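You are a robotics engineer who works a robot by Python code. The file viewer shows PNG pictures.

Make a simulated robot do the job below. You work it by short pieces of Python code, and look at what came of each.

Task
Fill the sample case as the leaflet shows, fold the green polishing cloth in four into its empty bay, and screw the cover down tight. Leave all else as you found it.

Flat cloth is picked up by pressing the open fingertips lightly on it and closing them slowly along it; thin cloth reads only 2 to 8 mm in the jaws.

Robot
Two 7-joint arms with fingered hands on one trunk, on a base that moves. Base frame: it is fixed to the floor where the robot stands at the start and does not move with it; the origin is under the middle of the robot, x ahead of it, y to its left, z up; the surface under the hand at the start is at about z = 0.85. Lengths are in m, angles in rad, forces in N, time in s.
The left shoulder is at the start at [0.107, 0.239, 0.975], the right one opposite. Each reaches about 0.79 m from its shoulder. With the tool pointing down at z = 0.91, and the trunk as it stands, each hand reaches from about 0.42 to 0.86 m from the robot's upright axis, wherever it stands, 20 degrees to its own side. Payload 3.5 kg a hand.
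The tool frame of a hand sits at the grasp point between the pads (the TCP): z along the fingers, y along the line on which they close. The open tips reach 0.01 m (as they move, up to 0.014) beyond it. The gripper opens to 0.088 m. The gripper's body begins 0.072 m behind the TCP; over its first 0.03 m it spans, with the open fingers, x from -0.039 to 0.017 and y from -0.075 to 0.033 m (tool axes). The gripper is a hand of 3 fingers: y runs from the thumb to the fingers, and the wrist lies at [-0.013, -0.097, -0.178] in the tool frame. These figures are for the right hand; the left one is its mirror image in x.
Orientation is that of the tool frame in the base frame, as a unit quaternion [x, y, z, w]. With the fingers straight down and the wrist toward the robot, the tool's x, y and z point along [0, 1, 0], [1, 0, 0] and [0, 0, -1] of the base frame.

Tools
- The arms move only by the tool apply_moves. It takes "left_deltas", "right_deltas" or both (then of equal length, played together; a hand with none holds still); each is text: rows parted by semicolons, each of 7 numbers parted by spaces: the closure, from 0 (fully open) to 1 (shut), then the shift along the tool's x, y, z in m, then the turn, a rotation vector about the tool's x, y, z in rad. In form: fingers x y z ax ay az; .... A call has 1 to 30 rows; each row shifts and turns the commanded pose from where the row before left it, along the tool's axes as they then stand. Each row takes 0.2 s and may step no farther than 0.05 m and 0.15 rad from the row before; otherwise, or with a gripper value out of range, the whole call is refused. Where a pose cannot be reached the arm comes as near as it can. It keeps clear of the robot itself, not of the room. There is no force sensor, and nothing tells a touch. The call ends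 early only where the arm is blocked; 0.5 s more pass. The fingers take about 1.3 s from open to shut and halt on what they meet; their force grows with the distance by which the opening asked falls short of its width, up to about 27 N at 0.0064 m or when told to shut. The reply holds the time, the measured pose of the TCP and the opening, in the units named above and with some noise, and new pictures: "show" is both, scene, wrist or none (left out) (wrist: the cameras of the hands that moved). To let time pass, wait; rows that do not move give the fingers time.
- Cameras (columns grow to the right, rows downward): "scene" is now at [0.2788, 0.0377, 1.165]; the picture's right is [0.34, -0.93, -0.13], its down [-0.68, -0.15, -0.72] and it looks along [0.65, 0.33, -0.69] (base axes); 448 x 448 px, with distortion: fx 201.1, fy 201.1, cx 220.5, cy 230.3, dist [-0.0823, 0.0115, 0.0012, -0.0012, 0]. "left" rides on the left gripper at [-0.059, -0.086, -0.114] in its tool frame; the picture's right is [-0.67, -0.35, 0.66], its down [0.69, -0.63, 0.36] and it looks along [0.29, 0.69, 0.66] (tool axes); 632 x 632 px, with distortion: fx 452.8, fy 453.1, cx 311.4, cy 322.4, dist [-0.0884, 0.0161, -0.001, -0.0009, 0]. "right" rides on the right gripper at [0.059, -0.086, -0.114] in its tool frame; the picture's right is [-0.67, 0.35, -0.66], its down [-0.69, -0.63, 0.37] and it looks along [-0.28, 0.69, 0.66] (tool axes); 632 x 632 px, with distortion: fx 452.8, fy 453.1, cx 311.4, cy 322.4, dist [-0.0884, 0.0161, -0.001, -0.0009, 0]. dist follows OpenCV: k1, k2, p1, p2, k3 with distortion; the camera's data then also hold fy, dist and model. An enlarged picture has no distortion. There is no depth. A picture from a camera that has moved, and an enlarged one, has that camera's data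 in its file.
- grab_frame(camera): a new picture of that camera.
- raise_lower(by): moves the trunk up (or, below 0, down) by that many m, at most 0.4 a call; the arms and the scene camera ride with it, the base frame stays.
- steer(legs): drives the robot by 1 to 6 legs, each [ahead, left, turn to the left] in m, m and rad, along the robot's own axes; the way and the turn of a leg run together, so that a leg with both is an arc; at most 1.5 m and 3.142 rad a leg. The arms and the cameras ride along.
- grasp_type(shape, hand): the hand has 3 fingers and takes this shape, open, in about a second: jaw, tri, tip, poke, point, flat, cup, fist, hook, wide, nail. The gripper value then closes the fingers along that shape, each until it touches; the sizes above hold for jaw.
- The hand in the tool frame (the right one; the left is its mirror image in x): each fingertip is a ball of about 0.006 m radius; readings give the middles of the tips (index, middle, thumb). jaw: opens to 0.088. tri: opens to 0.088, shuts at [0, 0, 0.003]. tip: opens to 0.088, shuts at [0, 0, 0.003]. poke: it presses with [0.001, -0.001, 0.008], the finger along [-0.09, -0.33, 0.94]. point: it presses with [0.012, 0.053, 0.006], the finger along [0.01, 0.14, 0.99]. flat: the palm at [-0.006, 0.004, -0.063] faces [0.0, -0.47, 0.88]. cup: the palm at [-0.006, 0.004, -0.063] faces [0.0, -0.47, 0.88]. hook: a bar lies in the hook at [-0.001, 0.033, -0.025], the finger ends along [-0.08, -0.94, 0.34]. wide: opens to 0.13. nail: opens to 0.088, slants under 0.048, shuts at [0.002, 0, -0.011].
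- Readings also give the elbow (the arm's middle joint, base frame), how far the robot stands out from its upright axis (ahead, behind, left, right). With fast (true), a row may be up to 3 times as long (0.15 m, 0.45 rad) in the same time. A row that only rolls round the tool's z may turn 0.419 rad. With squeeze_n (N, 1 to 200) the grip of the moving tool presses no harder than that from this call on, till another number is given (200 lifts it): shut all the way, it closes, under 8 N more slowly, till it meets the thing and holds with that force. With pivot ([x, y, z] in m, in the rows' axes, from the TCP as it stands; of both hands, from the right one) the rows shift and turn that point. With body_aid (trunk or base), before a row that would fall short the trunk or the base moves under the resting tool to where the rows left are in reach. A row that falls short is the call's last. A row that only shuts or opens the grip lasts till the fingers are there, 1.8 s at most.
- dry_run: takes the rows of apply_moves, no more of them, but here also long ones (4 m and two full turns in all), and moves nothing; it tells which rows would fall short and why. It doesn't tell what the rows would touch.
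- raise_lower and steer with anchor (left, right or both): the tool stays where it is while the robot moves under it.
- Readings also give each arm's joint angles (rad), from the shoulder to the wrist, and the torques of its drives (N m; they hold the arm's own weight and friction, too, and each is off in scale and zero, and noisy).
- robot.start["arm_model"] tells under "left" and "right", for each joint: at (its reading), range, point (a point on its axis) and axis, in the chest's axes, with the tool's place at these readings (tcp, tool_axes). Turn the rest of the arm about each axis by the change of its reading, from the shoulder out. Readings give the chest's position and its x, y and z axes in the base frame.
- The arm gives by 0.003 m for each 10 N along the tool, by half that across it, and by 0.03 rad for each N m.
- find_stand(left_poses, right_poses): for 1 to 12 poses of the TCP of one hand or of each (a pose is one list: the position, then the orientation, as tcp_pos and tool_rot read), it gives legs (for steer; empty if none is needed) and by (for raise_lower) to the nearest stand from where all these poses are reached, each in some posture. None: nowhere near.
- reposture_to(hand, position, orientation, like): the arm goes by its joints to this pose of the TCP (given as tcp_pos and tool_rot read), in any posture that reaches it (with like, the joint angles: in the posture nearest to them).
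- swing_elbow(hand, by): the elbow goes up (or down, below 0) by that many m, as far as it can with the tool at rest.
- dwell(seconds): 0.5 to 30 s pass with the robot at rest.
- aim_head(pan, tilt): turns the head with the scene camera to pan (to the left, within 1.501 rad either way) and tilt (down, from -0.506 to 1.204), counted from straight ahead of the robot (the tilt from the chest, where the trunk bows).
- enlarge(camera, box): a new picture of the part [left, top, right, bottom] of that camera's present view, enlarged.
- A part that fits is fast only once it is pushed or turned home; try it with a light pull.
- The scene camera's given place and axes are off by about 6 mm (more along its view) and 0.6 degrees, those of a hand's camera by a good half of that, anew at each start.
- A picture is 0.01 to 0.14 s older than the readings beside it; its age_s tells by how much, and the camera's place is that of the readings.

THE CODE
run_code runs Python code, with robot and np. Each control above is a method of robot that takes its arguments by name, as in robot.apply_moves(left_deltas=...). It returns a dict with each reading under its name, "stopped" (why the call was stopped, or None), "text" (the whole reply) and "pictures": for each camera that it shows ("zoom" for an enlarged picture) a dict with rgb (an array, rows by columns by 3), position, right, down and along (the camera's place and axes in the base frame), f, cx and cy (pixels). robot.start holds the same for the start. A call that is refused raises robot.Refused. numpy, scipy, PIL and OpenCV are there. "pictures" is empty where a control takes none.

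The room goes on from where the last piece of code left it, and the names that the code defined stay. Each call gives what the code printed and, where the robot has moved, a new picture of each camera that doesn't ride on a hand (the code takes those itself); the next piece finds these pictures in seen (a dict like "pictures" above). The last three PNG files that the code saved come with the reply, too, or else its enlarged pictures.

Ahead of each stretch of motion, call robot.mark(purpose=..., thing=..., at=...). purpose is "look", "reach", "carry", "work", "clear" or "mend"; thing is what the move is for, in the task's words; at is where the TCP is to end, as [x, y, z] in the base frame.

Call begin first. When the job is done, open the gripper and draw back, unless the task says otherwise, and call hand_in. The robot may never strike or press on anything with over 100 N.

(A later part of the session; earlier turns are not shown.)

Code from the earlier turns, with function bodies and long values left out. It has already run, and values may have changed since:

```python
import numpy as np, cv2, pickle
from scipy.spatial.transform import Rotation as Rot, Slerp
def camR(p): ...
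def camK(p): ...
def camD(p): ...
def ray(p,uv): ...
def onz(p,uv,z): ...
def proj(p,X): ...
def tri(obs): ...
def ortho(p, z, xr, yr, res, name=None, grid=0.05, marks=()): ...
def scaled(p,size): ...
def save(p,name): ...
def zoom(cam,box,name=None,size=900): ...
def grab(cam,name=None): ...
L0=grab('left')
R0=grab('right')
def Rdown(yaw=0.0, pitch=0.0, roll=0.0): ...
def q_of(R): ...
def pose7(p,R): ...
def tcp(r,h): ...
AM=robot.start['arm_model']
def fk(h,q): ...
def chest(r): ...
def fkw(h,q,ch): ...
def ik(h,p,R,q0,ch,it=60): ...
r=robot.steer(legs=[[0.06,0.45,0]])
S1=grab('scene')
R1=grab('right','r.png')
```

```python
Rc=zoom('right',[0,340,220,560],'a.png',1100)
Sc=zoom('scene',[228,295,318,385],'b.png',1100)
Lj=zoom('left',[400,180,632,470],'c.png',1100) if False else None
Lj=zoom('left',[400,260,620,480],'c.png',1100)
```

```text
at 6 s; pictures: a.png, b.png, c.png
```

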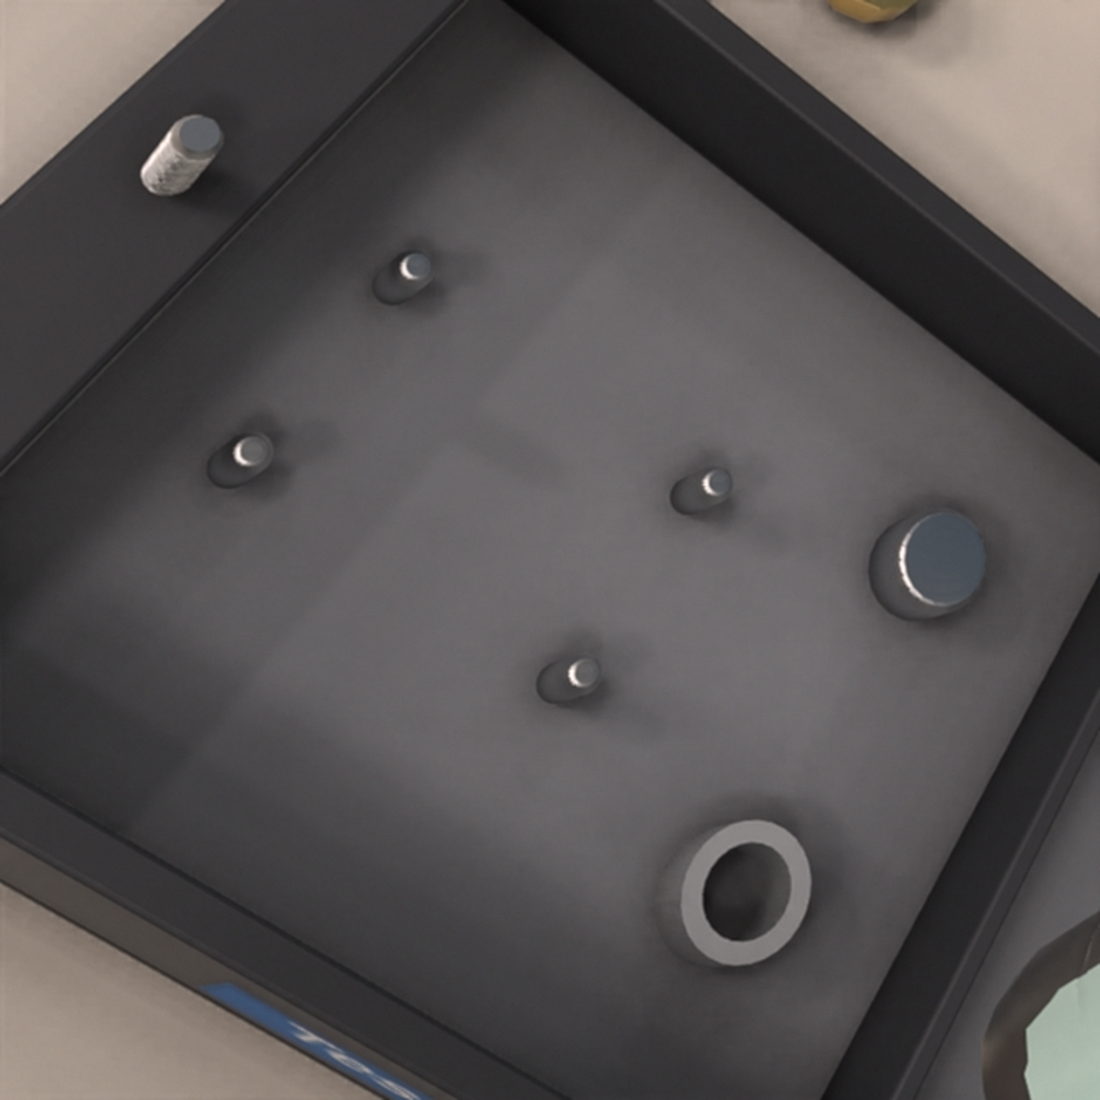

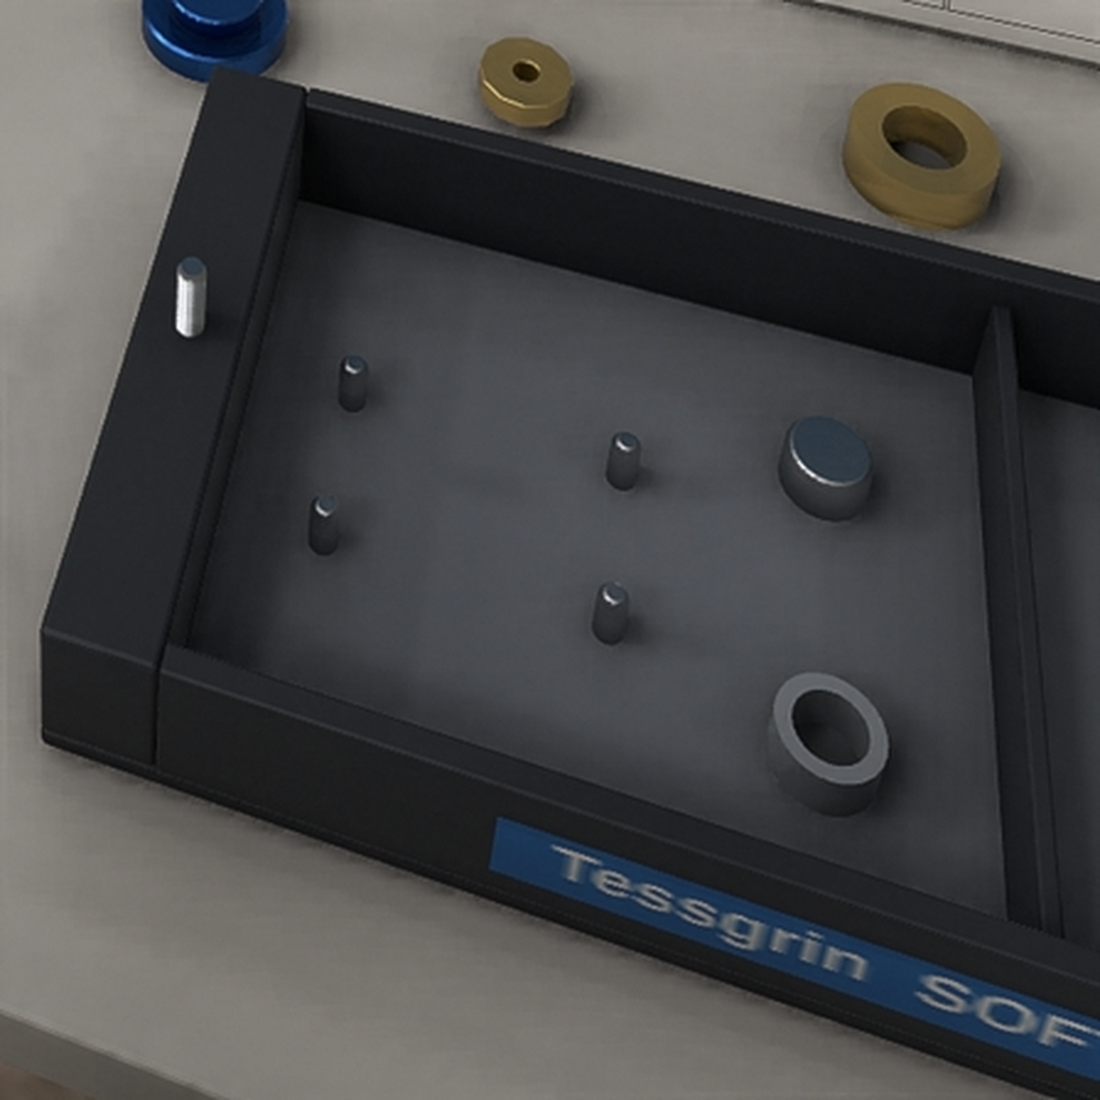

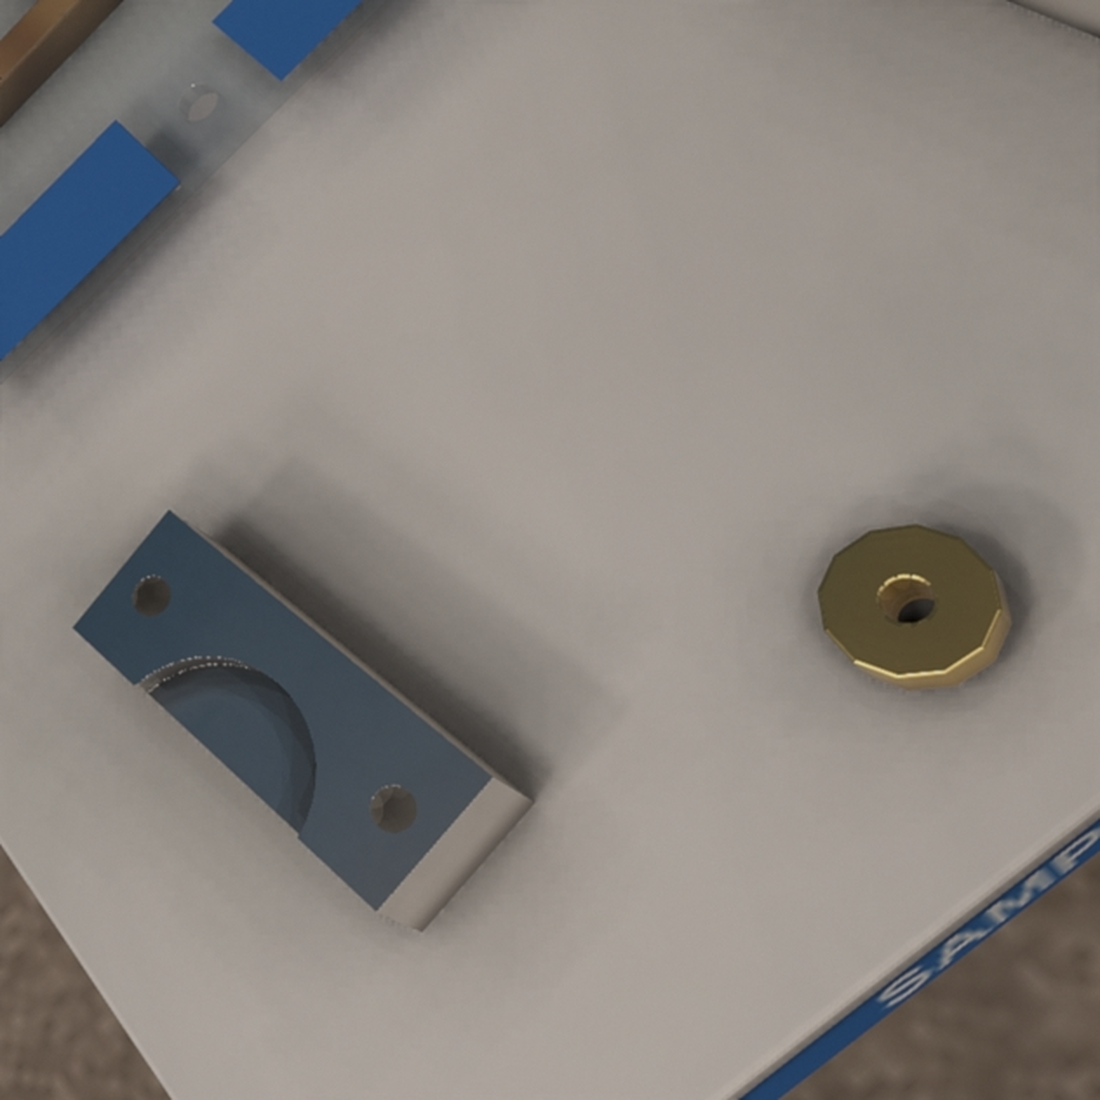

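```python
for i in range(4):
    r=robot.grab_frame(camera='left');p=r['pictures']['left']
    print(r.get('clock'),p['position'],p['along'],p['right'],r.get('left_tcp_pos'),r.get('left_tool_rot'))
print(r.keys()); print(r['text'])
Lk=zoom('left',[270,110,530,370],'a.png',1100)
Lm=zoom('left',[432,30,632,230],'b.png',1100)
Rm=zoom('right',[55,200,285,430],'c.png',1100)
```

```text
None [0.3083 0.824  1.3095] [ 0.6881  0.2919 -0.6643] [-0.3432 -0.6756 -0.6525] None None
None [0.3083 0.824  1.3095] [ 0.6881  0.2919 -0.6643] [-0.3432 -0.6756 -0.6525] None None
None [0.3083 0.824  1.3095] [ 0.6881  0.2919 -0.6643] [-0.3432 -0.6756 -0.6525] None None
None [0.3083 0.824  1.3095] [ 0.6881  0.2919 -0.6643] [-0.3432 -0.6756 -0.6525] None None
dict_keys(['stopped', 'text', 'taken', 'pictures'])
taken
at 6 s; pictures: a.png, b.png, c.png
```

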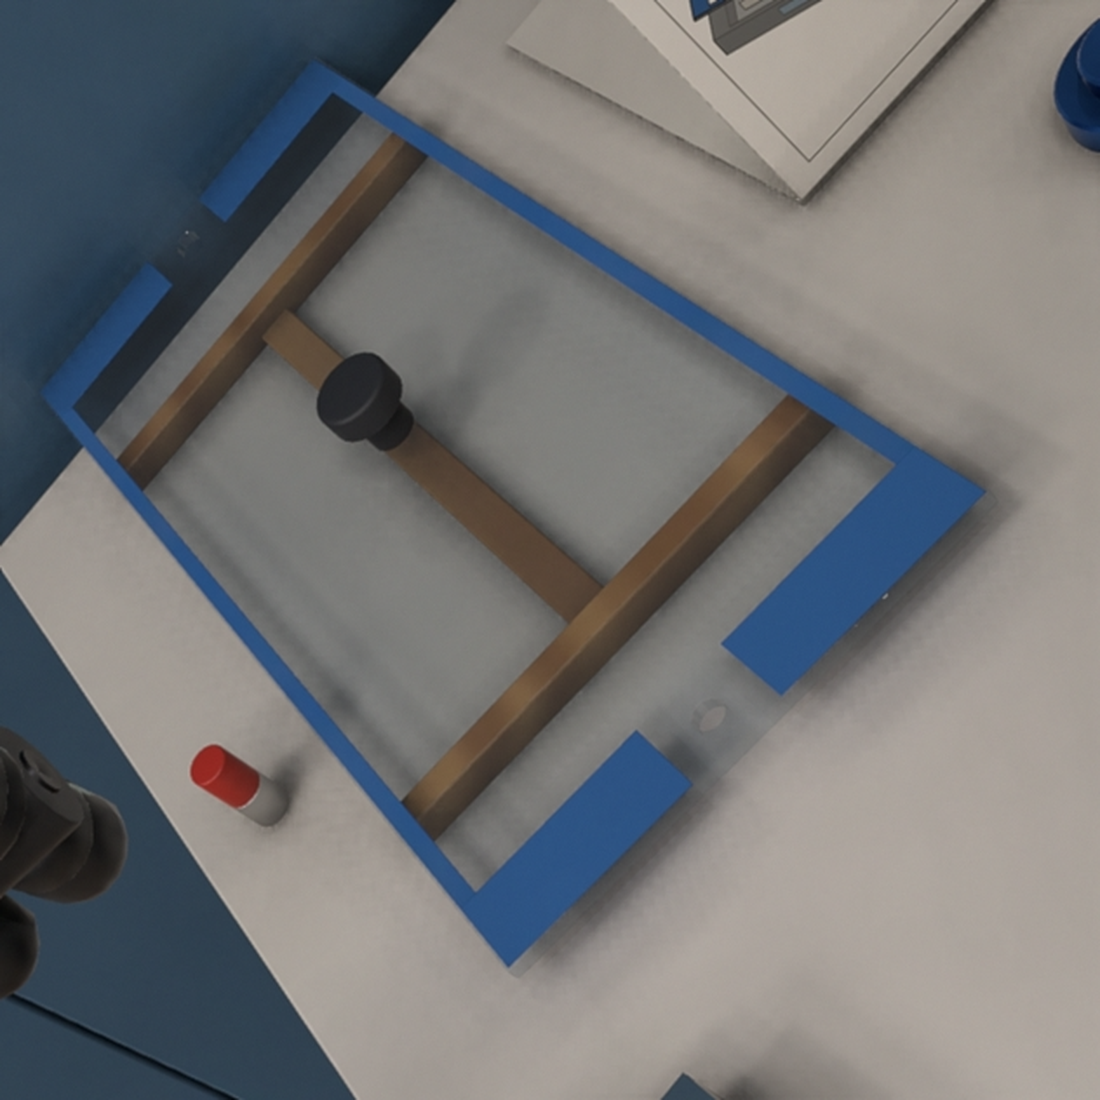

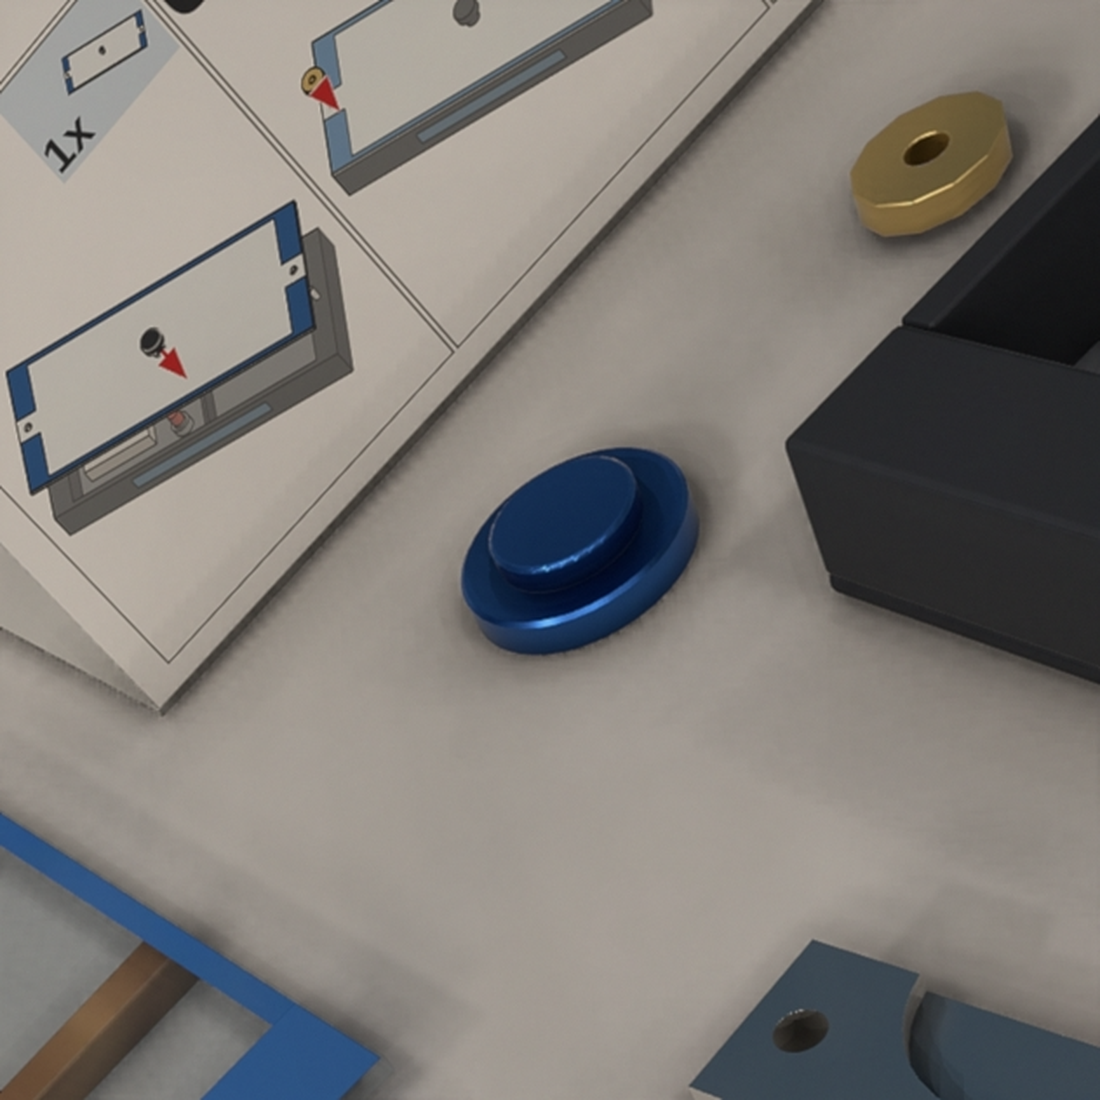

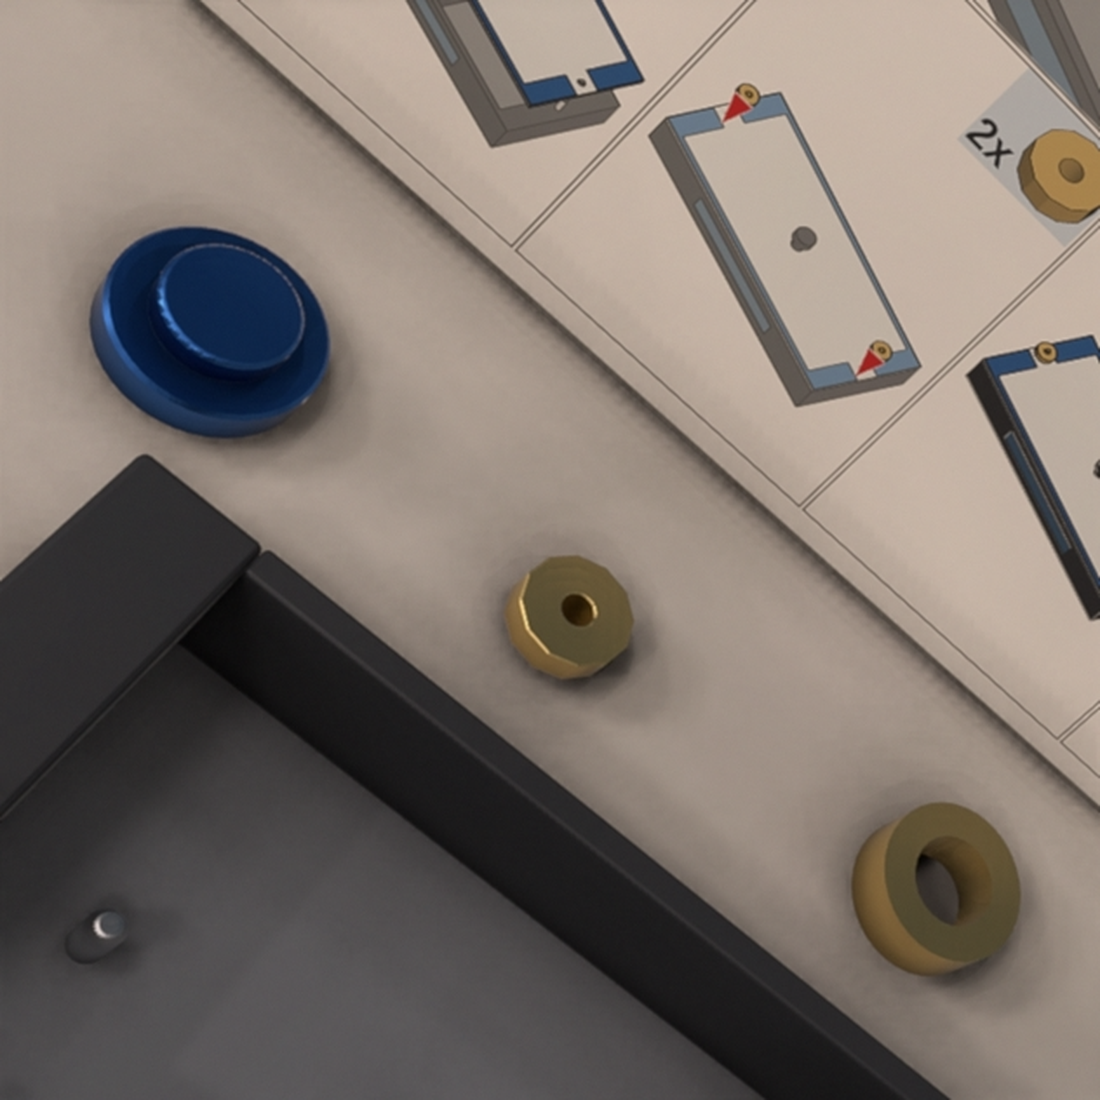

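```python
Sj=zoom('scene',[132,290,227,385],'a.png',1100)
Sk=zoom('scene',[162,228,262,328],'b.png',1100)
Se=zoom('scene',[305,295,425,415],'c.png',1100)
```

```text
at 6 s; pictures: a.png, b.png, c.png
```

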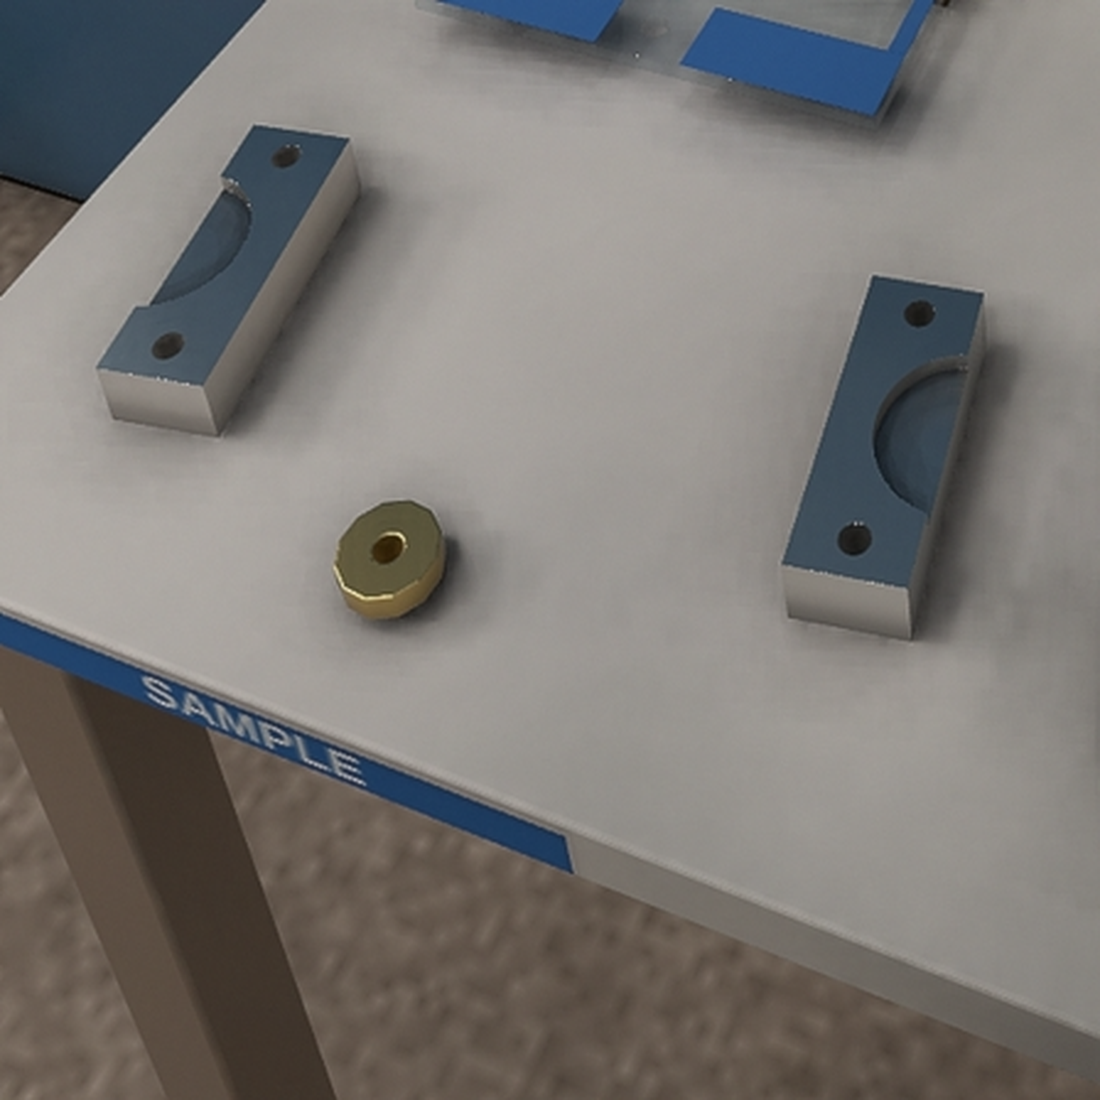

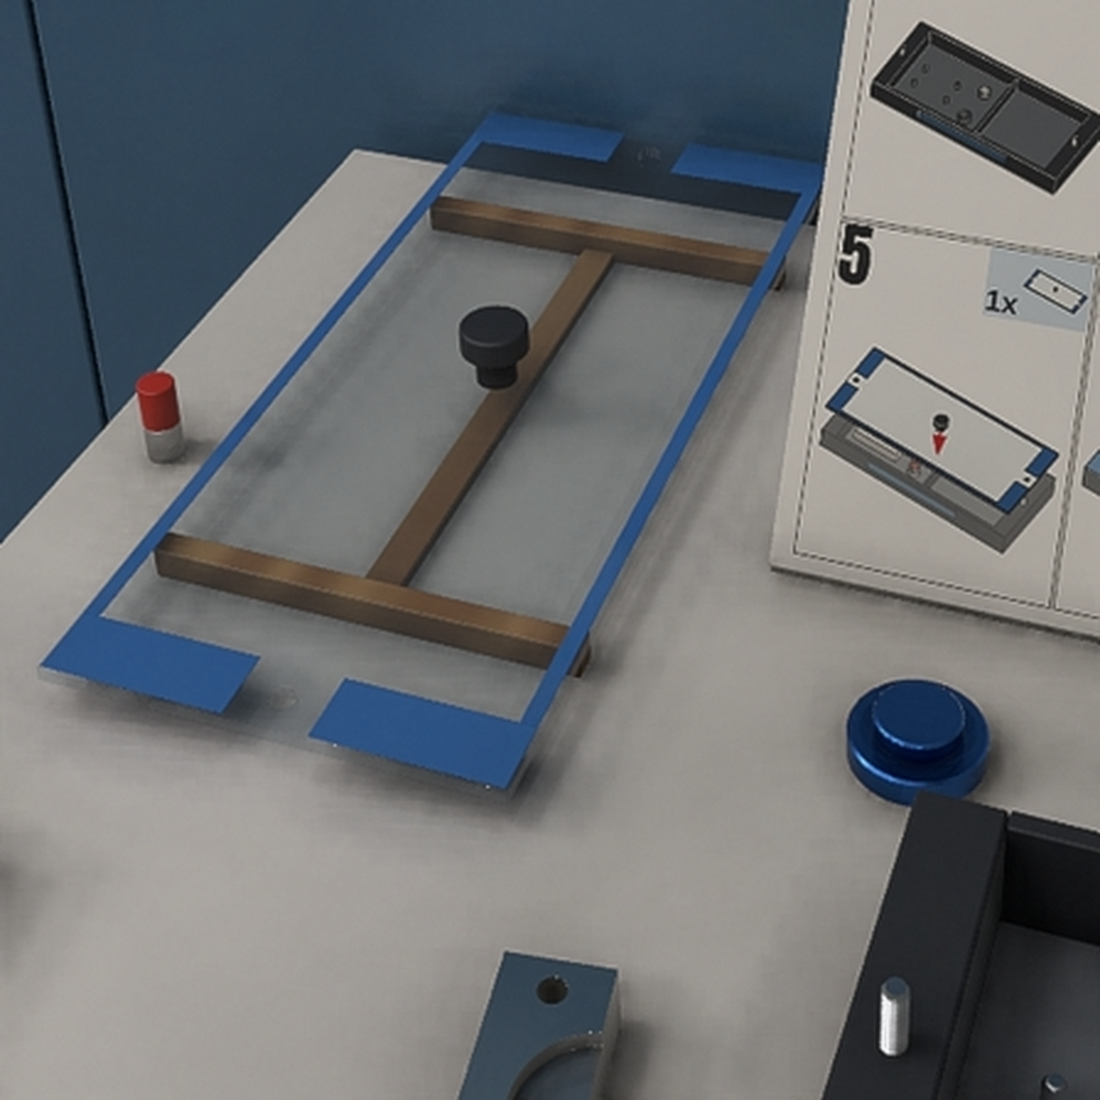

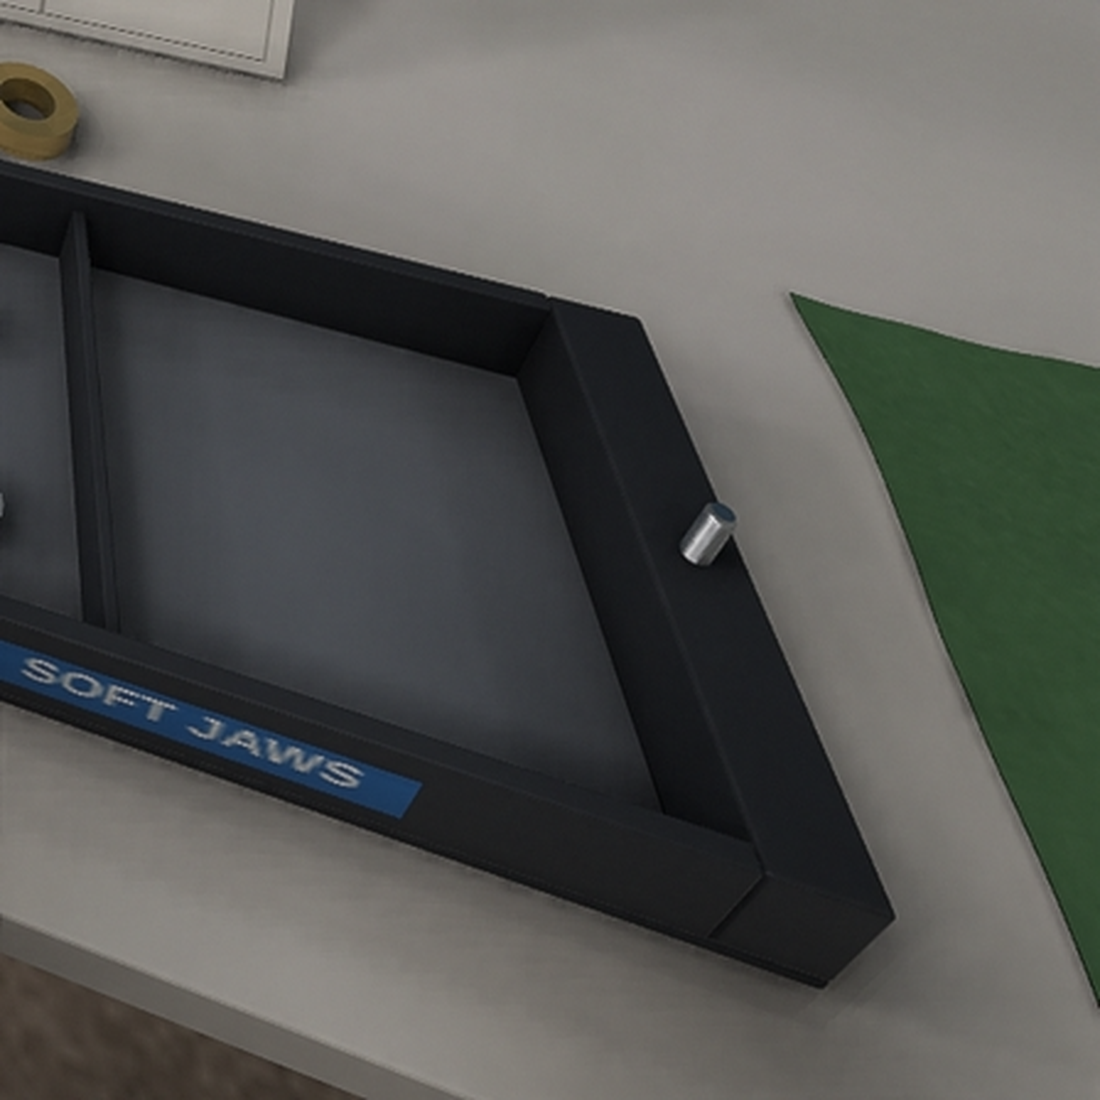

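```python
lib3 = r'''
from scipy.optimize import least_squares
from scipy.sparse import lil_matrix
OBS=[]   # (pic,cam,view,name,uv,sigma_px)
def add(p,cam,view,d,sig=None):
    for n,uv in d.items():
        OBS.append((p,cam,view,n,np.array(uv,float),sig if sig else 1.5))
CAL={c:np.zeros(6) for c in('scene','left','right')}
VW={}
PT={}
KNOWN={}  # name -> (xyz, sigma)
def corr(p,cam,view=None,cal=None,vw=None):
    e=(cal if cal is not None else CAL[cam]).copy()
    v=vw if vw is not None else VW.get(view,np.zeros(6))
    e=e+v
    M=camR(p); q=dict(p)
    q['position']=np.array(p['position'])+M.T@e[:3]
    M2=(M.T@Rot.from_rotvec(e[3:]).as_matrix()).T
    q['right'],q['down'],q['along']=M2
    return q
def BA(verbose=True,zpri={},vsig=(0.0007,0.002)):
    names=sorted({o[3] for o in OBS})
    cnt={n:len({o[2] for o in OBS if o[3]==n}) for n in names}
    names=[n for n in names if cnt[n]>1 or n in KNOWN]
    ob=[o for o in OBS if o[3] in names]
    views=sorted({o[2] for o in ob});cams=list(CAL)
    x0=[CAL[c] for c in cams]+[VW.get(v,np.zeros(6)) for v in views]
    for n in names:
        x0.append(np.array(KNOWN[n][0],float) if n in KNOWN else tri([(corr(o[0],o[1],o[2]),o[4]) for o in ob if o[3]==n])[0])
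    x0=np.concatenate(x0);nc=6*len(cams);nv=6*len(views)
    groups={}
    for o in ob: groups.setdefault((id(o[0]),o[2]),[]).append(o)
    cs={'scene':np.array([.005,.005,.007,.008,.008,.008]),'left':np.array([.003,.003,.004,.005,.005,.005]),'right':np.array([.003,.003,.004,.005,.005,.005])}
    ni={n:i for i,n in enumerate(names)}
    def res(x):
        P=x[nc+nv:].reshape(-1,3);out=[]
        for g in groups.values():
            p,c,v=g[0][:3];ci=cams.index(c);vi=views.index(v)
            q=corr(p,c,cal=x[6*ci:6*ci+6],vw=x[nc+6*vi:nc+6*vi+6])
            out.append(((proj(q,P[[ni[o[3]] for o in g]])-np.array([o[4] for o in g]))/np.array([o[5] for o in g])[:,None]).ravel())
        for i,c in enumerate(cams): out.append(x[6*i:6*i+6]/cs[c])
        out.append((x[nc:nc+nv].reshape(-1,6)/np.repeat(vsig,3)).ravel())
        for n,(X,s) in KNOWN.items():
            if n in ni: out.append((P[ni[n]]-X)/s)
        for grp,s in zpri.items():
            z=np.array([P[ni[n],2] for n in grp if n in ni]); out.append((z-z.mean())/s)
        return np.concatenate(out)
    s=least_squares(res,x0,loss='soft_l1',f_scale=2.0,x_scale=0.001,max_nfev=40)
    x=s.x
    for i,c in enumerate(cams):CAL[c]=x[6*i:6*i+6]
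    for i,v in enumerate(views):VW[v]=x[nc+6*i:nc+6*i+6]
    for n in names:PT[n]=x[nc+nv+3*ni[n]:nc+nv+3*ni[n]+3]
    if verbose:
        for c in cams:print(c,np.round(CAL[c],4))
        for v in views:print(v,np.round(VW[v],4))
        for o in ob:
            e=proj(corr(o[0],o[1],o[2]),PT[o[3]])-o[4]
            if np.linalg.norm(e)>2.5*o[5]:print('  res',o[2],o[3],np.round(e,1))
    return s
'''
open('lib3.py','w').write(lib3); exec(lib3)
np.set_printoptions(precision=4,suppress=True,linewidth=160)
add(Rc,'right','R1',dict(studL=(200,134),pFL=(416,266),pNL=(253,451),pFR=(717,482),pNR=(584,672),peg=(944,558),sock=(746,892)))
add(Sc,'scene','S1',dict(studL=(192,266),pFL=(354,362),pNL=(325,502),pFR=(626,440),pNR=(614,592),peg=(829,450),sock=(830,727),nut2=(526,71),ring=(923,138),cFL=(217,70),cNL=(42,631)))
add(Rm,'right','R1',dict(plug=(232,304),nut2=(579,609),ring=(953,882),cFL=(145,456),pFL=(109,924),lf1=(514,247),lf2=(802,508)))
add(Lm,'left','L1',dict(plug=(563,513),nut2=(926,148),cFL=(787,443),lf1=(455,349),lf0=(168,662),aF=(801,1030),aFR=(812,940),aFL=(691,1086),vNR=(379,1058)))
add(Lk,'left','L1',dict(vNR=(986,491),vNL=(510,966),vFL=(43,397),vFR=(315,59),nRi=(721,644),nRo=(782,695),nLi=(637,731),nLo=(692,784),fRo=(201,201),fRi=(224,221),fLo=(150,264),fLi=(172,285),knob=(352,389),red=(208,765),lf0=(811,160)))
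add(Sk,'scene','S1',dict(vNL=(40,666),vNR=(508,788),vFL=(494,114),nLi=(260,657),nLo=(222,712),nRi=(346,679),nRo=(309,737),fLo=(625,133),fLi=(608,162),fRo=(688,144),fRi=(670,173),knob=(494,325),red=(155,382),plug=(918,711),lf0=(794,552),lf1=(1054,606),cFL=(918,793),studL=(896,985),aF=(552,990),aFL=(505,952),aFR=(617,969)))
add(Sj,'scene','S1',dict(bF=(286,156),bN=(168,346),bFL=(254,125),bFR=(349,139),bNR=(204,386),bNL=(97,368),bNRb=(220,434),aF=(919,313),aN=(854,539),aFL=(873,275),aFR=(984,293),aNR=(908,587),aNL=(783,565),nut1=(388,547)))
add(Lj,'left','L1',dict(bF=(152,595),bN=(394,808),bFR=(169,510),bFL=(73,627),bNR=(493,777),bNL=(377,910),bNRb=(533,800),nut1=(906,598),nLi=(116,121),nLo=(178,183),nRi=(212,21),nRo=(281,80)))
add(Se,'scene','S1',dict(clFL=(790,293),studR=(723,512),cFR=(640,318),cNR=(895,917)))
add(R0,'right','R0',dict(clFL=(284,174),studR=(126,95),cFR=(201,94)),1.0)
add(L0,'left','L0',dict(peg=(303,201),sock=(335,236),nut1=(105,583),bF=(49.5,544),bN=(50.7,600)),1.0)
add(R1,'right','R1',dict(studR=(351,595),clFL=(394,516)),1.0)
ZP={('vNR','vNL','vFL','nRi','nRo','nLi','nLo','fRo','fRi','fLo','fLi'):0.0003,('pFL','pNL','pFR','pNR'):0.0002,('aF','aFL','aFR','bF','bN','bFL','bFR','bNR','bNL'):0.0002,('nut1','nut2'):0.0002,('studL','studR'):0.0003,('cFL','cFR'):0.0003}
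BA(zpri=ZP)
for n in PT: print(n,PT[n])
```

```text
scene [ 0.0004 -0.0014 -0.0038  0.0067 -0.0064 -0.0046]
left [ 0.0017  0.0003  0.0004  0.002  -0.0021  0.0029]
right [ 0.     -0.0015 -0.0001  0.0017 -0.0021  0.0003]
L0 [ 0.0001  0.0003 -0.0003 -0.0017 -0.0012 -0.0003]
L1 [-0.     -0.0002  0.0003  0.0022  0.0009  0.0007]
R0 [ 0.0002 -0.0001  0.0001  0.0004  0.0003  0.0003]
R1 [-0.0002  0.0001 -0.0001 -0.0002 -0.0006 -0.0002]
S1 [ 0.     -0.     -0.      0.0004 -0.0004 -0.0003]
  res L0 bF [-2.5  0.9]
  res R1 clFL [-0.2 -6.8]
aF [0.5789 0.6949 0.8768]
aFL [0.5861 0.7143 0.8767]
aFR [0.5929 0.6795 0.8767]
bF [0.5579 0.9204 0.8767]
bFL [0.5649 0.9402 0.8767]
bFR [0.5717 0.9052 0.8767]
bN [0.4848 0.9058 0.8767]
bNL [0.4707 0.9211 0.8767]
bNR [0.4776 0.886  0.8767]
bNRb [0.478  0.8861 0.8536]
cFL [0.6706 0.6075 0.9012]
cFR [0.6916 0.1899 0.9013]
clFL [0.7694 0.1045 0.8567]
fLi [1.0351 0.8735 0.8725]
fLo [1.0623 0.8753 0.8726]
fRi [1.0363 0.8395 0.8726]
fRo [1.0636 0.8407 0.8726]
knob [0.8521 0.8463 0.9006]
lf0 [0.8018 0.6943 0.8649]
lf1 [0.8077 0.5944 0.864 ]
nLi [0.6718 0.8549 0.8726]
nLo [0.6435 0.8536 0.8725]
nRi [0.6738 0.8203 0.8725]
nRo [0.6449 0.8188 0.8725]
nut1 [0.4608 0.8073 0.8669]
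nut2 [0.7369 0.5202 0.8669]
pFL [0.6038 0.5472 0.8765]
pFR [0.6074 0.4734 0.8765]
pNL [0.56   0.5447 0.8765]
pNR [0.5635 0.4711 0.8765]
peg [0.627  0.4219 0.8728]
plug [0.7296 0.6242 0.8734]
red [0.7782 0.9689 0.8913]
ring [0.7522 0.3996 0.8685]
sock [0.5501 0.4183 0.8744]
studL [0.5797 0.5888 0.9261]
studR [0.5985 0.2    0.9261]
vFL [1.0581 0.9498 0.8725]
vNL [0.6395 0.9278 0.8726]
vNR [0.6487 0.7441 0.8725]
at 6 s; pictures: none, as the robot has not moved
```

```python
ST=r_last=None
import copy
state=dict(robot.start)
q_l=[-0.716, 1.609, 1.319, 2.084, 2.197, -1.674, 0.939]; q_r=[2.368, 0.625, -1.698, 1.67, -1.916, 1.468, -2.03]
C0=np.array([[0.9961, 0, -0.0883], [0.0, 1.0, 0], [0.0883, 0, 0.9961]]).T
D=np.radians
def follow(h,q,ch,wps,verbose=True):
    q=np.array(q);p0,R0_,_,_=fkw(h,q,ch);rg=np.array(AM[h]['range'])
    for name,p,R in wps:
        sl=Slerp([0,1],Rot.from_matrix([R0_,R]))
        for t in np.linspace(0,1,12)[1:]:
            q,e=ik(h,p0+(np.array(p)-p0)*t,sl(t).as_matrix(),q,ch,it=25)
        p0,R0_=np.array(p),R
        P=fkw(h,q,ch)[2]
        if verbose: print('%-8s err %.4f'%(name,e),np.round(q,2),'margin %.2f'%np.min(np.minimum(q-rg[:,0],rg[:,1]-q)),'elbow',np.round(P[3],2))
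    return q
for bx,by in[(0.054,0.448),(0.17,0.5)]:
    print(bx,by)
    ch=(np.array([bx,by,1.199]),C0)
    follow('left',q_l,ch,[('A',(0.543,0.688,0.867),Rdown(D(-79))),('near',(0.562,0.508,0.875),Rdown(D(2.8))),('B',(0.521,0.913,0.867),Rdown(D(-79))),('far',(0.606,0.51,0.88),Rdown(D(2.8))),('plug',(0.73,0.624,0.867),Rdown(D(-20))),('pl2',(0.584,0.509,0.89),Rdown(D(-20))),('red',(0.778,0.969,0.88),Rdown(D(0))),('sock',(0.55,0.418,0.89),Rdown(D(-20))),('knob',(0.852,0.846,0.89),Rdown(D(20))),('cov',(0.589,0.394,0.925),Rdown(D(-70)))])
    follow('right',q_r,ch,[('ring',(0.752,0.40,0.862),Rdown(D(45))),('peg',(0.627,0.422,0.87),Rdown(D(45))),('nut2',(0.737,0.52,0.862),Rdown(D(60))),('stud',(0.598,0.2,0.92),Rdown(D(60))),('stud',(0.598,0.2,0.92),Rdown(D(0))),('stud',(0.598,0.2,0.92),Rdown(D(-60)))])
```

```text
0.054 0.448
A        err 0.1082 [-1.13  2.55  0.75  1.8   2.84 -0.4  -1.3 ] margin 0.02 elbow [0.28 0.88 1.32]
near     err 0.2195 [-1.13  2.55  0.72  2.18  2.84  0.79 -0.78] margin 0.02 elbow [0.28 0.88 1.32]
B        err 0.0884 [-1.13  2.55  0.22  1.38  0.15  1.01  0.51] margin 0.02 elbow [0.27 0.89 1.32]
far      err 0.2093 [-1.13  2.55  0.99  2.03  0.98 -0.77  2.09] margin 0.02 elbow [0.28 0.87 1.33]
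plug     err 0.2224 [-1.13  2.55  0.82  1.66  1.01 -0.21  1.35] margin 0.02 elbow [0.28 0.87 1.32]
pl2      err 0.1794 [-1.13  2.55  0.97  2.03  0.85 -0.54  1.76] margin 0.02 elbow [0.28 0.87 1.33]
red      err 0.2055 [-1.13  2.55  0.49  1.25  2.46 -0.1   0.03] margin 0.02 elbow [0.27 0.88 1.32]
sock     err 0.2449 [-1.13  2.55  0.84  2.18  2.84  0.59 -0.91] margin 0.02 elbow [0.28 0.87 1.32]
knob     err 0.2707 [-1.13  2.55  0.54  1.24  2.8  -0.07  0.02] margin 0.02 elbow [0.27 0.88 1.32]
cov      err 0.2408 [-1.13  2.55  1.11  1.96  1.85 -0.23  0.01] margin 0.02 elbow [0.28 0.87 1.33]
ring     err 0.0669 [ 1.52  0.44 -1.83  0.92 -1.68  0.4  -2.98] margin 0.02 elbow [0.41 0.19 1.17]
peg      err 0.0001 [ 1.65  0.55 -1.99  1.3  -1.71  0.34 -2.75] margin 0.26 elbow [0.41 0.17 1.22]
nut2     err 0.0974 [ 1.6   0.24 -1.94  0.89 -1.61  0.31 -2.98] margin 0.02 elbow [0.41 0.25 1.17]
stud     err 0.0663 [ 1.85  1.09 -2.35  1.77 -1.68  0.   -2.98] margin 0.02 elbow [0.34 0.04 1.3 ]
stud     err 0.0000 [ 1.67  1.13 -1.99  1.81 -2.53  0.81 -1.82] margin 0.34 elbow [0.34 0.02 1.27]
stud     err 0.0000 [ 1.71  0.85 -1.95  1.62 -2.43  1.6  -1.32] margin 0.44 elbow [0.39 0.09 1.26]
0.17 0.5
A        err 0.0600 [-1.13  2.55  0.68  2.08  2.84 -0.18 -1.4 ] margin 0.02 elbow [0.39 0.93 1.32]
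near     err 0.2203 [-1.13  2.55  0.75  2.48  2.84  1.07 -0.92] margin 0.02 elbow [0.39 0.93 1.32]
B        err 0.0192 [-1.13  2.55  0.1   1.65  0.32  0.92  0.31] margin 0.02 elbow [0.38 0.94 1.31]
far      err 0.2284 [-1.13  2.55  0.76  2.38  2.84  0.99 -0.88] margin 0.02 elbow [0.39 0.93 1.32]
plug     err 0.1811 [-1.13  2.55  0.72  1.91  2.84  0.3  -0.77] margin 0.02 elbow [0.39 0.93 1.32]
pl2      err 0.1898 [-1.13  2.55  0.79  2.35  2.84  0.75 -1.02] margin 0.02 elbow [0.39 0.93 1.32]
red      err 0.1085 [-1.13  2.55  0.44  1.41  2.84 -0.04 -0.39] margin 0.02 elbow [0.39 0.93 1.32]
sock     err 0.2530 [-1.13  2.55  0.87  2.45  2.84  0.84 -1.04] margin 0.02 elbow [0.39 0.93 1.32]
knob     err 0.1916 [-1.13  2.55  0.5   1.45  2.84  0.08 -0.11] margin 0.02 elbow [0.39 0.93 1.32]
cov      err 0.2367 [-1.13  2.55  1.02  2.17  2.84  0.08 -1.14] margin 0.02 elbow [0.39 0.92 1.33]
ring     err 0.0262 [ 1.66  0.71 -2.08  1.35 -1.69  0.22 -2.77] margin 0.23 elbow [0.52 0.18 1.23]
peg      err 0.0000 [ 1.52  0.89 -1.86  1.91 -2.62  0.62 -2.17] margin 0.25 elbow [0.49 0.12 1.21]
nut2     err 0.0607 [ 1.75  0.44 -2.16  1.23 -1.39  0.16 -2.98] margin 0.02 elbow [0.53 0.26 1.23]
stud     err 0.0186 [ 1.93  1.33 -2.55  1.88 -2.78 -0.32 -1.9 ] margin 0.02 elbow [0.4  0.04 1.31]
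stud     err 0.0000 [ 1.47  1.52 -1.87  2.25 -2.83  0.95 -1.82] margin 0.03 elbow [ 0.36 -0.    1.26]
stud     err 0.0000 [ 1.91  1.05 -2.29  2.13 -2.51  1.48 -0.94] margin 0.27 elbow [0.46 0.1  1.31]
at 6 s; pictures: none, as the robot has not moved
```

```python
lib4=r'''
def ikn(h,p,R,q0,ch,it=80,gain=0.15):
    q=np.array(q0,float);rg=np.array(AM[h]['range']);mid=rg.mean(1);half=(rg[:,1]-rg[:,0])/2
    for i in range(it):
        pp,RR,P,A=fkw(h,q,ch)
        e=np.r_[np.array(p)-pp,0.3*Rot.from_matrix(R@RR.T).as_rotvec()]
        J=np.vstack([np.cross(A,pp-P).T,0.3*A.T])
        Jp=J.T@np.linalg.inv(J@J.T+1e-5*np.eye(6))
        u=(q-mid)/half;g=-u**5/half
        dq=Jp@e+(gain if i<it-5 else 0)*(np.eye(7)-Jp@J)@g
        dq*=min(1,0.25/(np.abs(dq).max()+1e-9));q=np.clip(q+dq,rg[:,0]+0.02,rg[:,1]-0.02)
    return q,np.linalg.norm(e)
def follow(h,q,ch,wps,verbose=True):
    q=np.array(q);p0,R0_,_,_=fkw(h,q,ch);rg=np.array(AM[h]['range'])
    for name,p,R in wps:
        sl=Slerp([0,1],Rot.from_matrix([R0_,R]))
        for t in np.linspace(0,1,6)[1:]:
            q,e=ikn(h,p0+(np.array(p)-p0)*t,sl(t).as_matrix(),q,ch,it=18)
        p0,R0_=np.array(p),R
        P=fkw(h,q,ch)[2]
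        if verbose: print('%-8s err %.4f'%(name,e),np.round(q,2),'margin %.2f'%np.min(np.minimum(q-rg[:,0],rg[:,1]-q)),'elbow',np.round(P[3],2))
    return q
'''
open('lib4.py','w').write(lib4);exec(lib4)
def chest_at(bx,by,up):
    # up: raise relative to the start
    t=up/0.2;a=0.38+(0.088-0.38)*t
    return np.array([bx+0.082+(-0.002-0.082)*t,by,0.979+0.221*t]),Rot.from_euler('y',a).as_matrix()
ql0=[1.65,0.9,1.9,1.7,2.3,-1.0,2.0]
WL=[('A',(0.543,0.688,0.867),Rdown(D(-79))),('near',(0.562,0.508,0.875),Rdown(D(2.8))),('B',(0.521,0.913,0.867),Rdown(D(-79))),('far',(0.606,0.51,0.88),Rdown(D(2.8))),('plug',(0.73,0.624,0.867),Rdown(D(-20))),('pl2',(0.584,0.509,0.89),Rdown(D(-20))),('red',(0.778,0.969,0.88),Rdown(D(0))),('sock',(0.55,0.418,0.89),Rdown(D(-20))),('knob',(0.852,0.846,0.89),Rdown(D(20))),('cov',(0.589,0.394,0.925),Rdown(D(-70)))]
for bx,by,up in[(0.054,0.448,0.2),(0.17,0.5,0.2),(0.12,0.5,0.1),(0.12,0.5,0.0)]:
    print(bx,by,up);ch=chest_at(bx,by,up)
    follow('left',ql0,ch,WL)
    follow('right',q_r,ch,[('ring',(0.752,0.40,0.862),Rdown(D(20))),('peg',(0.627,0.422,0.87),Rdown(D(20))),('nut2',(0.737,0.52,0.862),Rdown(D(30)))])
```

```text
0.054 0.448 0.2
A        err 1.0137 [ 0.86  0.58  2.55  0.28  2.84 -2.84  2.98] margin 0.02 elbow [0.29 0.84 1.02]
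near     err 0.9415 [ 2.38 -0.38  2.55  1.57 -1.52 -0.81  2.98] margin 0.02 elbow [0.3  0.46 1.31]
B        err 0.4188 [ 1.59  0.72  2.55  0.87 -1.35 -1.95  2.98] margin 0.02 elbow [0.38 0.82 1.21]
far      err 0.9515 [ 2.23 -0.38  2.55  1.38 -1.52 -0.81  2.98] margin 0.02 elbow [0.32 0.47 1.28]
plug     err 0.8140 [ 1.79 -0.09  2.55  0.78 -1.44 -0.82  2.98] margin 0.02 elbow [0.39 0.57 1.2 ]
pl2      err 0.8705 [ 2.29 -0.38  2.55  1.37 -1.46 -0.97  2.98] margin 0.02 elbow [0.31 0.47 1.29]
red      err 0.8015 [ 1.44  0.45  2.53  0.34 -1.4  -0.82  2.98] margin 0.02 elbow [0.39 0.76 1.15]
sock     err 0.9021 [ 2.42 -0.38  2.55  1.44 -1.47 -1.02  2.98] margin 0.02 elbow [0.29 0.46 1.32]
knob     err 0.1333 [ 1.38  0.24  2.1   0.34 -1.6  -0.75  0.18] margin 0.31 elbow [0.4  0.71 1.12]
cov      err 0.1076 [ 2.1  -0.38  2.55  1.29 -0.69 -1.37 -1.43] margin 0.02 elbow [0.33 0.48 1.25]
ring     err 0.1414 [ 1.43  0.16 -1.61  0.3  -1.58  0.69 -2.95] margin 0.05 elbow [0.39 0.27 1.12]
peg      err 0.0000 [ 1.65  0.51 -1.94  1.37 -2.36  0.69 -1.94] margin 0.50 elbow [0.41 0.18 1.21]
nut2     err 0.1705 [ 1.44 -0.03 -1.62  0.3  -1.56  0.7  -2.82] margin 0.18 elbow [0.38 0.32 1.12]
0.17 0.5 0.2
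A        err 0.0000 [ 0.23  0.43 -0.06  2.    1.76 -2.09 -0.16] margin 0.51 elbow [0.28 0.86 0.93]
near     err 0.0000 [ 0.28 -0.1  -0.64  1.99  0.3  -2.1   1.35] margin 0.30 elbow [0.28 0.69 0.91]
B        err 0.0000 [ 0.03  1.1   0.02  1.66  2.24 -1.69 -0.84] margin 0.63 elbow [0.23 1.01 1.06]
far      err 0.0000 [ 0.55  0.1  -0.7   1.88  0.61 -2.14  1.61] margin 0.50 elbow [0.36 0.73 0.94]
plug     err 0.0000 [ 0.77  0.56 -0.66  1.56  0.97 -1.37  0.85] margin 0.95 elbow [0.42 0.85 1.01]
pl2      err 0.0000 [ 0.68  0.39 -0.86  2.02  0.88 -1.9   1.44] margin 0.49 elbow [0.4  0.81 0.97]
red      err 0.0000 [ 0.75  0.95 -0.46  1.    1.37 -1.04  0.25] margin 0.96 elbow [0.4  0.95 1.08]
sock     err 0.0000 [ 0.82  0.18 -1.05  1.89  0.87 -2.01  1.7 ] margin 0.58 elbow [0.43 0.74 0.98]
knob     err 0.0000 [ 1.05  0.68 -0.68  0.84  0.97 -1.18  1.01] margin 0.81 elbow [0.47 0.86 1.09]
cov      err 0.0000 [ 1.08  0.33 -1.01  1.67  1.33 -1.35  0.53] margin 0.73 elbow [0.48 0.76 1.06]
ring     err 0.0000 [ 1.57  0.69 -1.91  1.43 -2.37  0.62 -2.04] margin 0.49 elbow [0.52 0.18 1.21]
peg      err 0.0096 [ 1.52  0.81 -1.84  1.97 -2.84  1.06 -1.78] margin 0.02 elbow [0.5  0.14 1.2 ]
nut2     err 0.0000 [ 1.6   0.42 -1.87  1.27 -2.26  0.63 -2.18] margin 0.61 elbow [0.53 0.26 1.19]
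0.12 0.5 0.1
A        err 0.0000 [ 0.65  1.02 -0.27  2.13  2.03 -1.66  0.02] margin 0.38 elbow [0.34 0.97 0.95]
near     err 0.0000 [ 1.45  0.59 -1.18  2.15  1.59 -2.34  2.6 ] margin 0.37 elbow [0.5  0.8  1.02]
B        err 0.0000 [ 0.11  1.77 -0.17  1.76  2.76 -1.28 -1.11] margin 0.11 elbow [0.24 1.03 1.13]
far      err 0.0000 [ 1.48  0.62 -1.16  2.01  1.5  -2.16  2.37] margin 0.50 elbow [0.51 0.8  1.03]
plug     err 0.0000 [ 1.29  0.89 -0.95  1.69  1.33 -1.37  1.1 ] margin 0.83 elbow [0.47 0.89 1.02]
pl2      err 0.0000 [ 1.46  0.74 -1.14  2.14  1.38 -1.82  1.88] margin 0.37 elbow [0.5  0.84 1.04]
red      err 0.0000 [ 1.15  1.27 -0.82  1.12  1.69 -1.09  0.4 ] margin 1.09 elbow [0.39 0.98 1.06]
sock     err 0.0000 [ 1.62  0.46 -1.25  2.01  1.43 -1.92  2.12] margin 0.51 elbow [0.52 0.74 1.06]
knob     err 0.0000 [ 1.45  0.93 -1.01  0.97  1.35 -1.3   1.14] margin 0.93 elbow [0.48 0.89 1.06]
cov      err 0.0000 [ 1.57  0.52 -1.06  1.73  1.64 -1.34  0.67] margin 0.79 elbow [0.52 0.77 1.05]
ring     err 0.0000 [ 1.89  0.88 -1.82  1.56 -2.12  0.78 -2.33] margin 0.67 elbow [0.5  0.15 1.15]
peg      err 0.0000 [ 1.95  0.99 -1.82  2.09 -2.53  1.07 -1.93] margin 0.33 elbow [0.48 0.13 1.18]
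nut2     err 0.0000 [ 1.94  0.6  -1.81  1.41 -2.03  0.77 -2.39] margin 0.61 elbow [0.52 0.24 1.15]
0.12 0.5 0.0
A        err 0.0000 [-0.09  2.21  0.53  2.21  2.75 -0.83 -0.61] margin 0.12 elbow [0.34 0.97 1.13]
near     err 0.1577 [-0.59  2.55  1.44  2.21  1.9  -1.6   2.46] margin 0.02 elbow [0.42 0.89 1.14]
B        err 0.0000 [-0.41  1.6   0.94  1.84  2.83 -1.75 -0.63] margin 0.03 elbow [0.23 1.04 1.  ]
far      err 0.1618 [-0.61  2.55  1.39  2.08  1.85 -1.53  2.3 ] margin 0.02 elbow [0.43 0.9  1.14]
plug     err 0.0441 [-0.85  2.55  1.35  1.71  1.76 -1.    1.11] margin 0.02 elbow [0.45 0.9  1.1 ]
pl2      err 0.1066 [-0.67  2.55  1.48  2.15  1.75 -1.31  1.84] margin 0.02 elbow [0.43 0.9  1.13]
red      err 0.0000 [-0.82  2.31  0.98  1.15  2.32 -0.9   0.26] margin 0.26 elbow [0.4  0.96 1.09]
sock     err 0.2282 [-0.57  2.55  1.5   2.14  1.79 -1.37  2.11] margin 0.02 elbow [0.42 0.89 1.15]
knob     err 0.0763 [-0.96  2.55  1.29  0.99  1.93 -1.18  1.11] margin 0.02 elbow [0.45 0.91 1.08]
cov      err 0.2119 [-0.7   2.55  1.55  1.81  2.14 -0.89  0.55] margin 0.02 elbow [0.43 0.9  1.13]
ring     err 0.0000 [ 2.2   1.09 -1.68  1.77 -2.05  1.08 -2.48] margin 0.52 elbow [0.51 0.12 1.09]
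peg      err 0.0000 [ 2.27  1.19 -1.62  2.25 -2.26  1.31 -2.15] margin 0.26 elbow [0.48 0.1  1.11]
nut2     err 0.0000 [ 2.22  0.8  -1.63  1.63 -2.02  1.07 -2.5 ] margin 0.50 elbow [0.54 0.2  1.09]
at 6 s; pictures: none, as the robot has not moved
```

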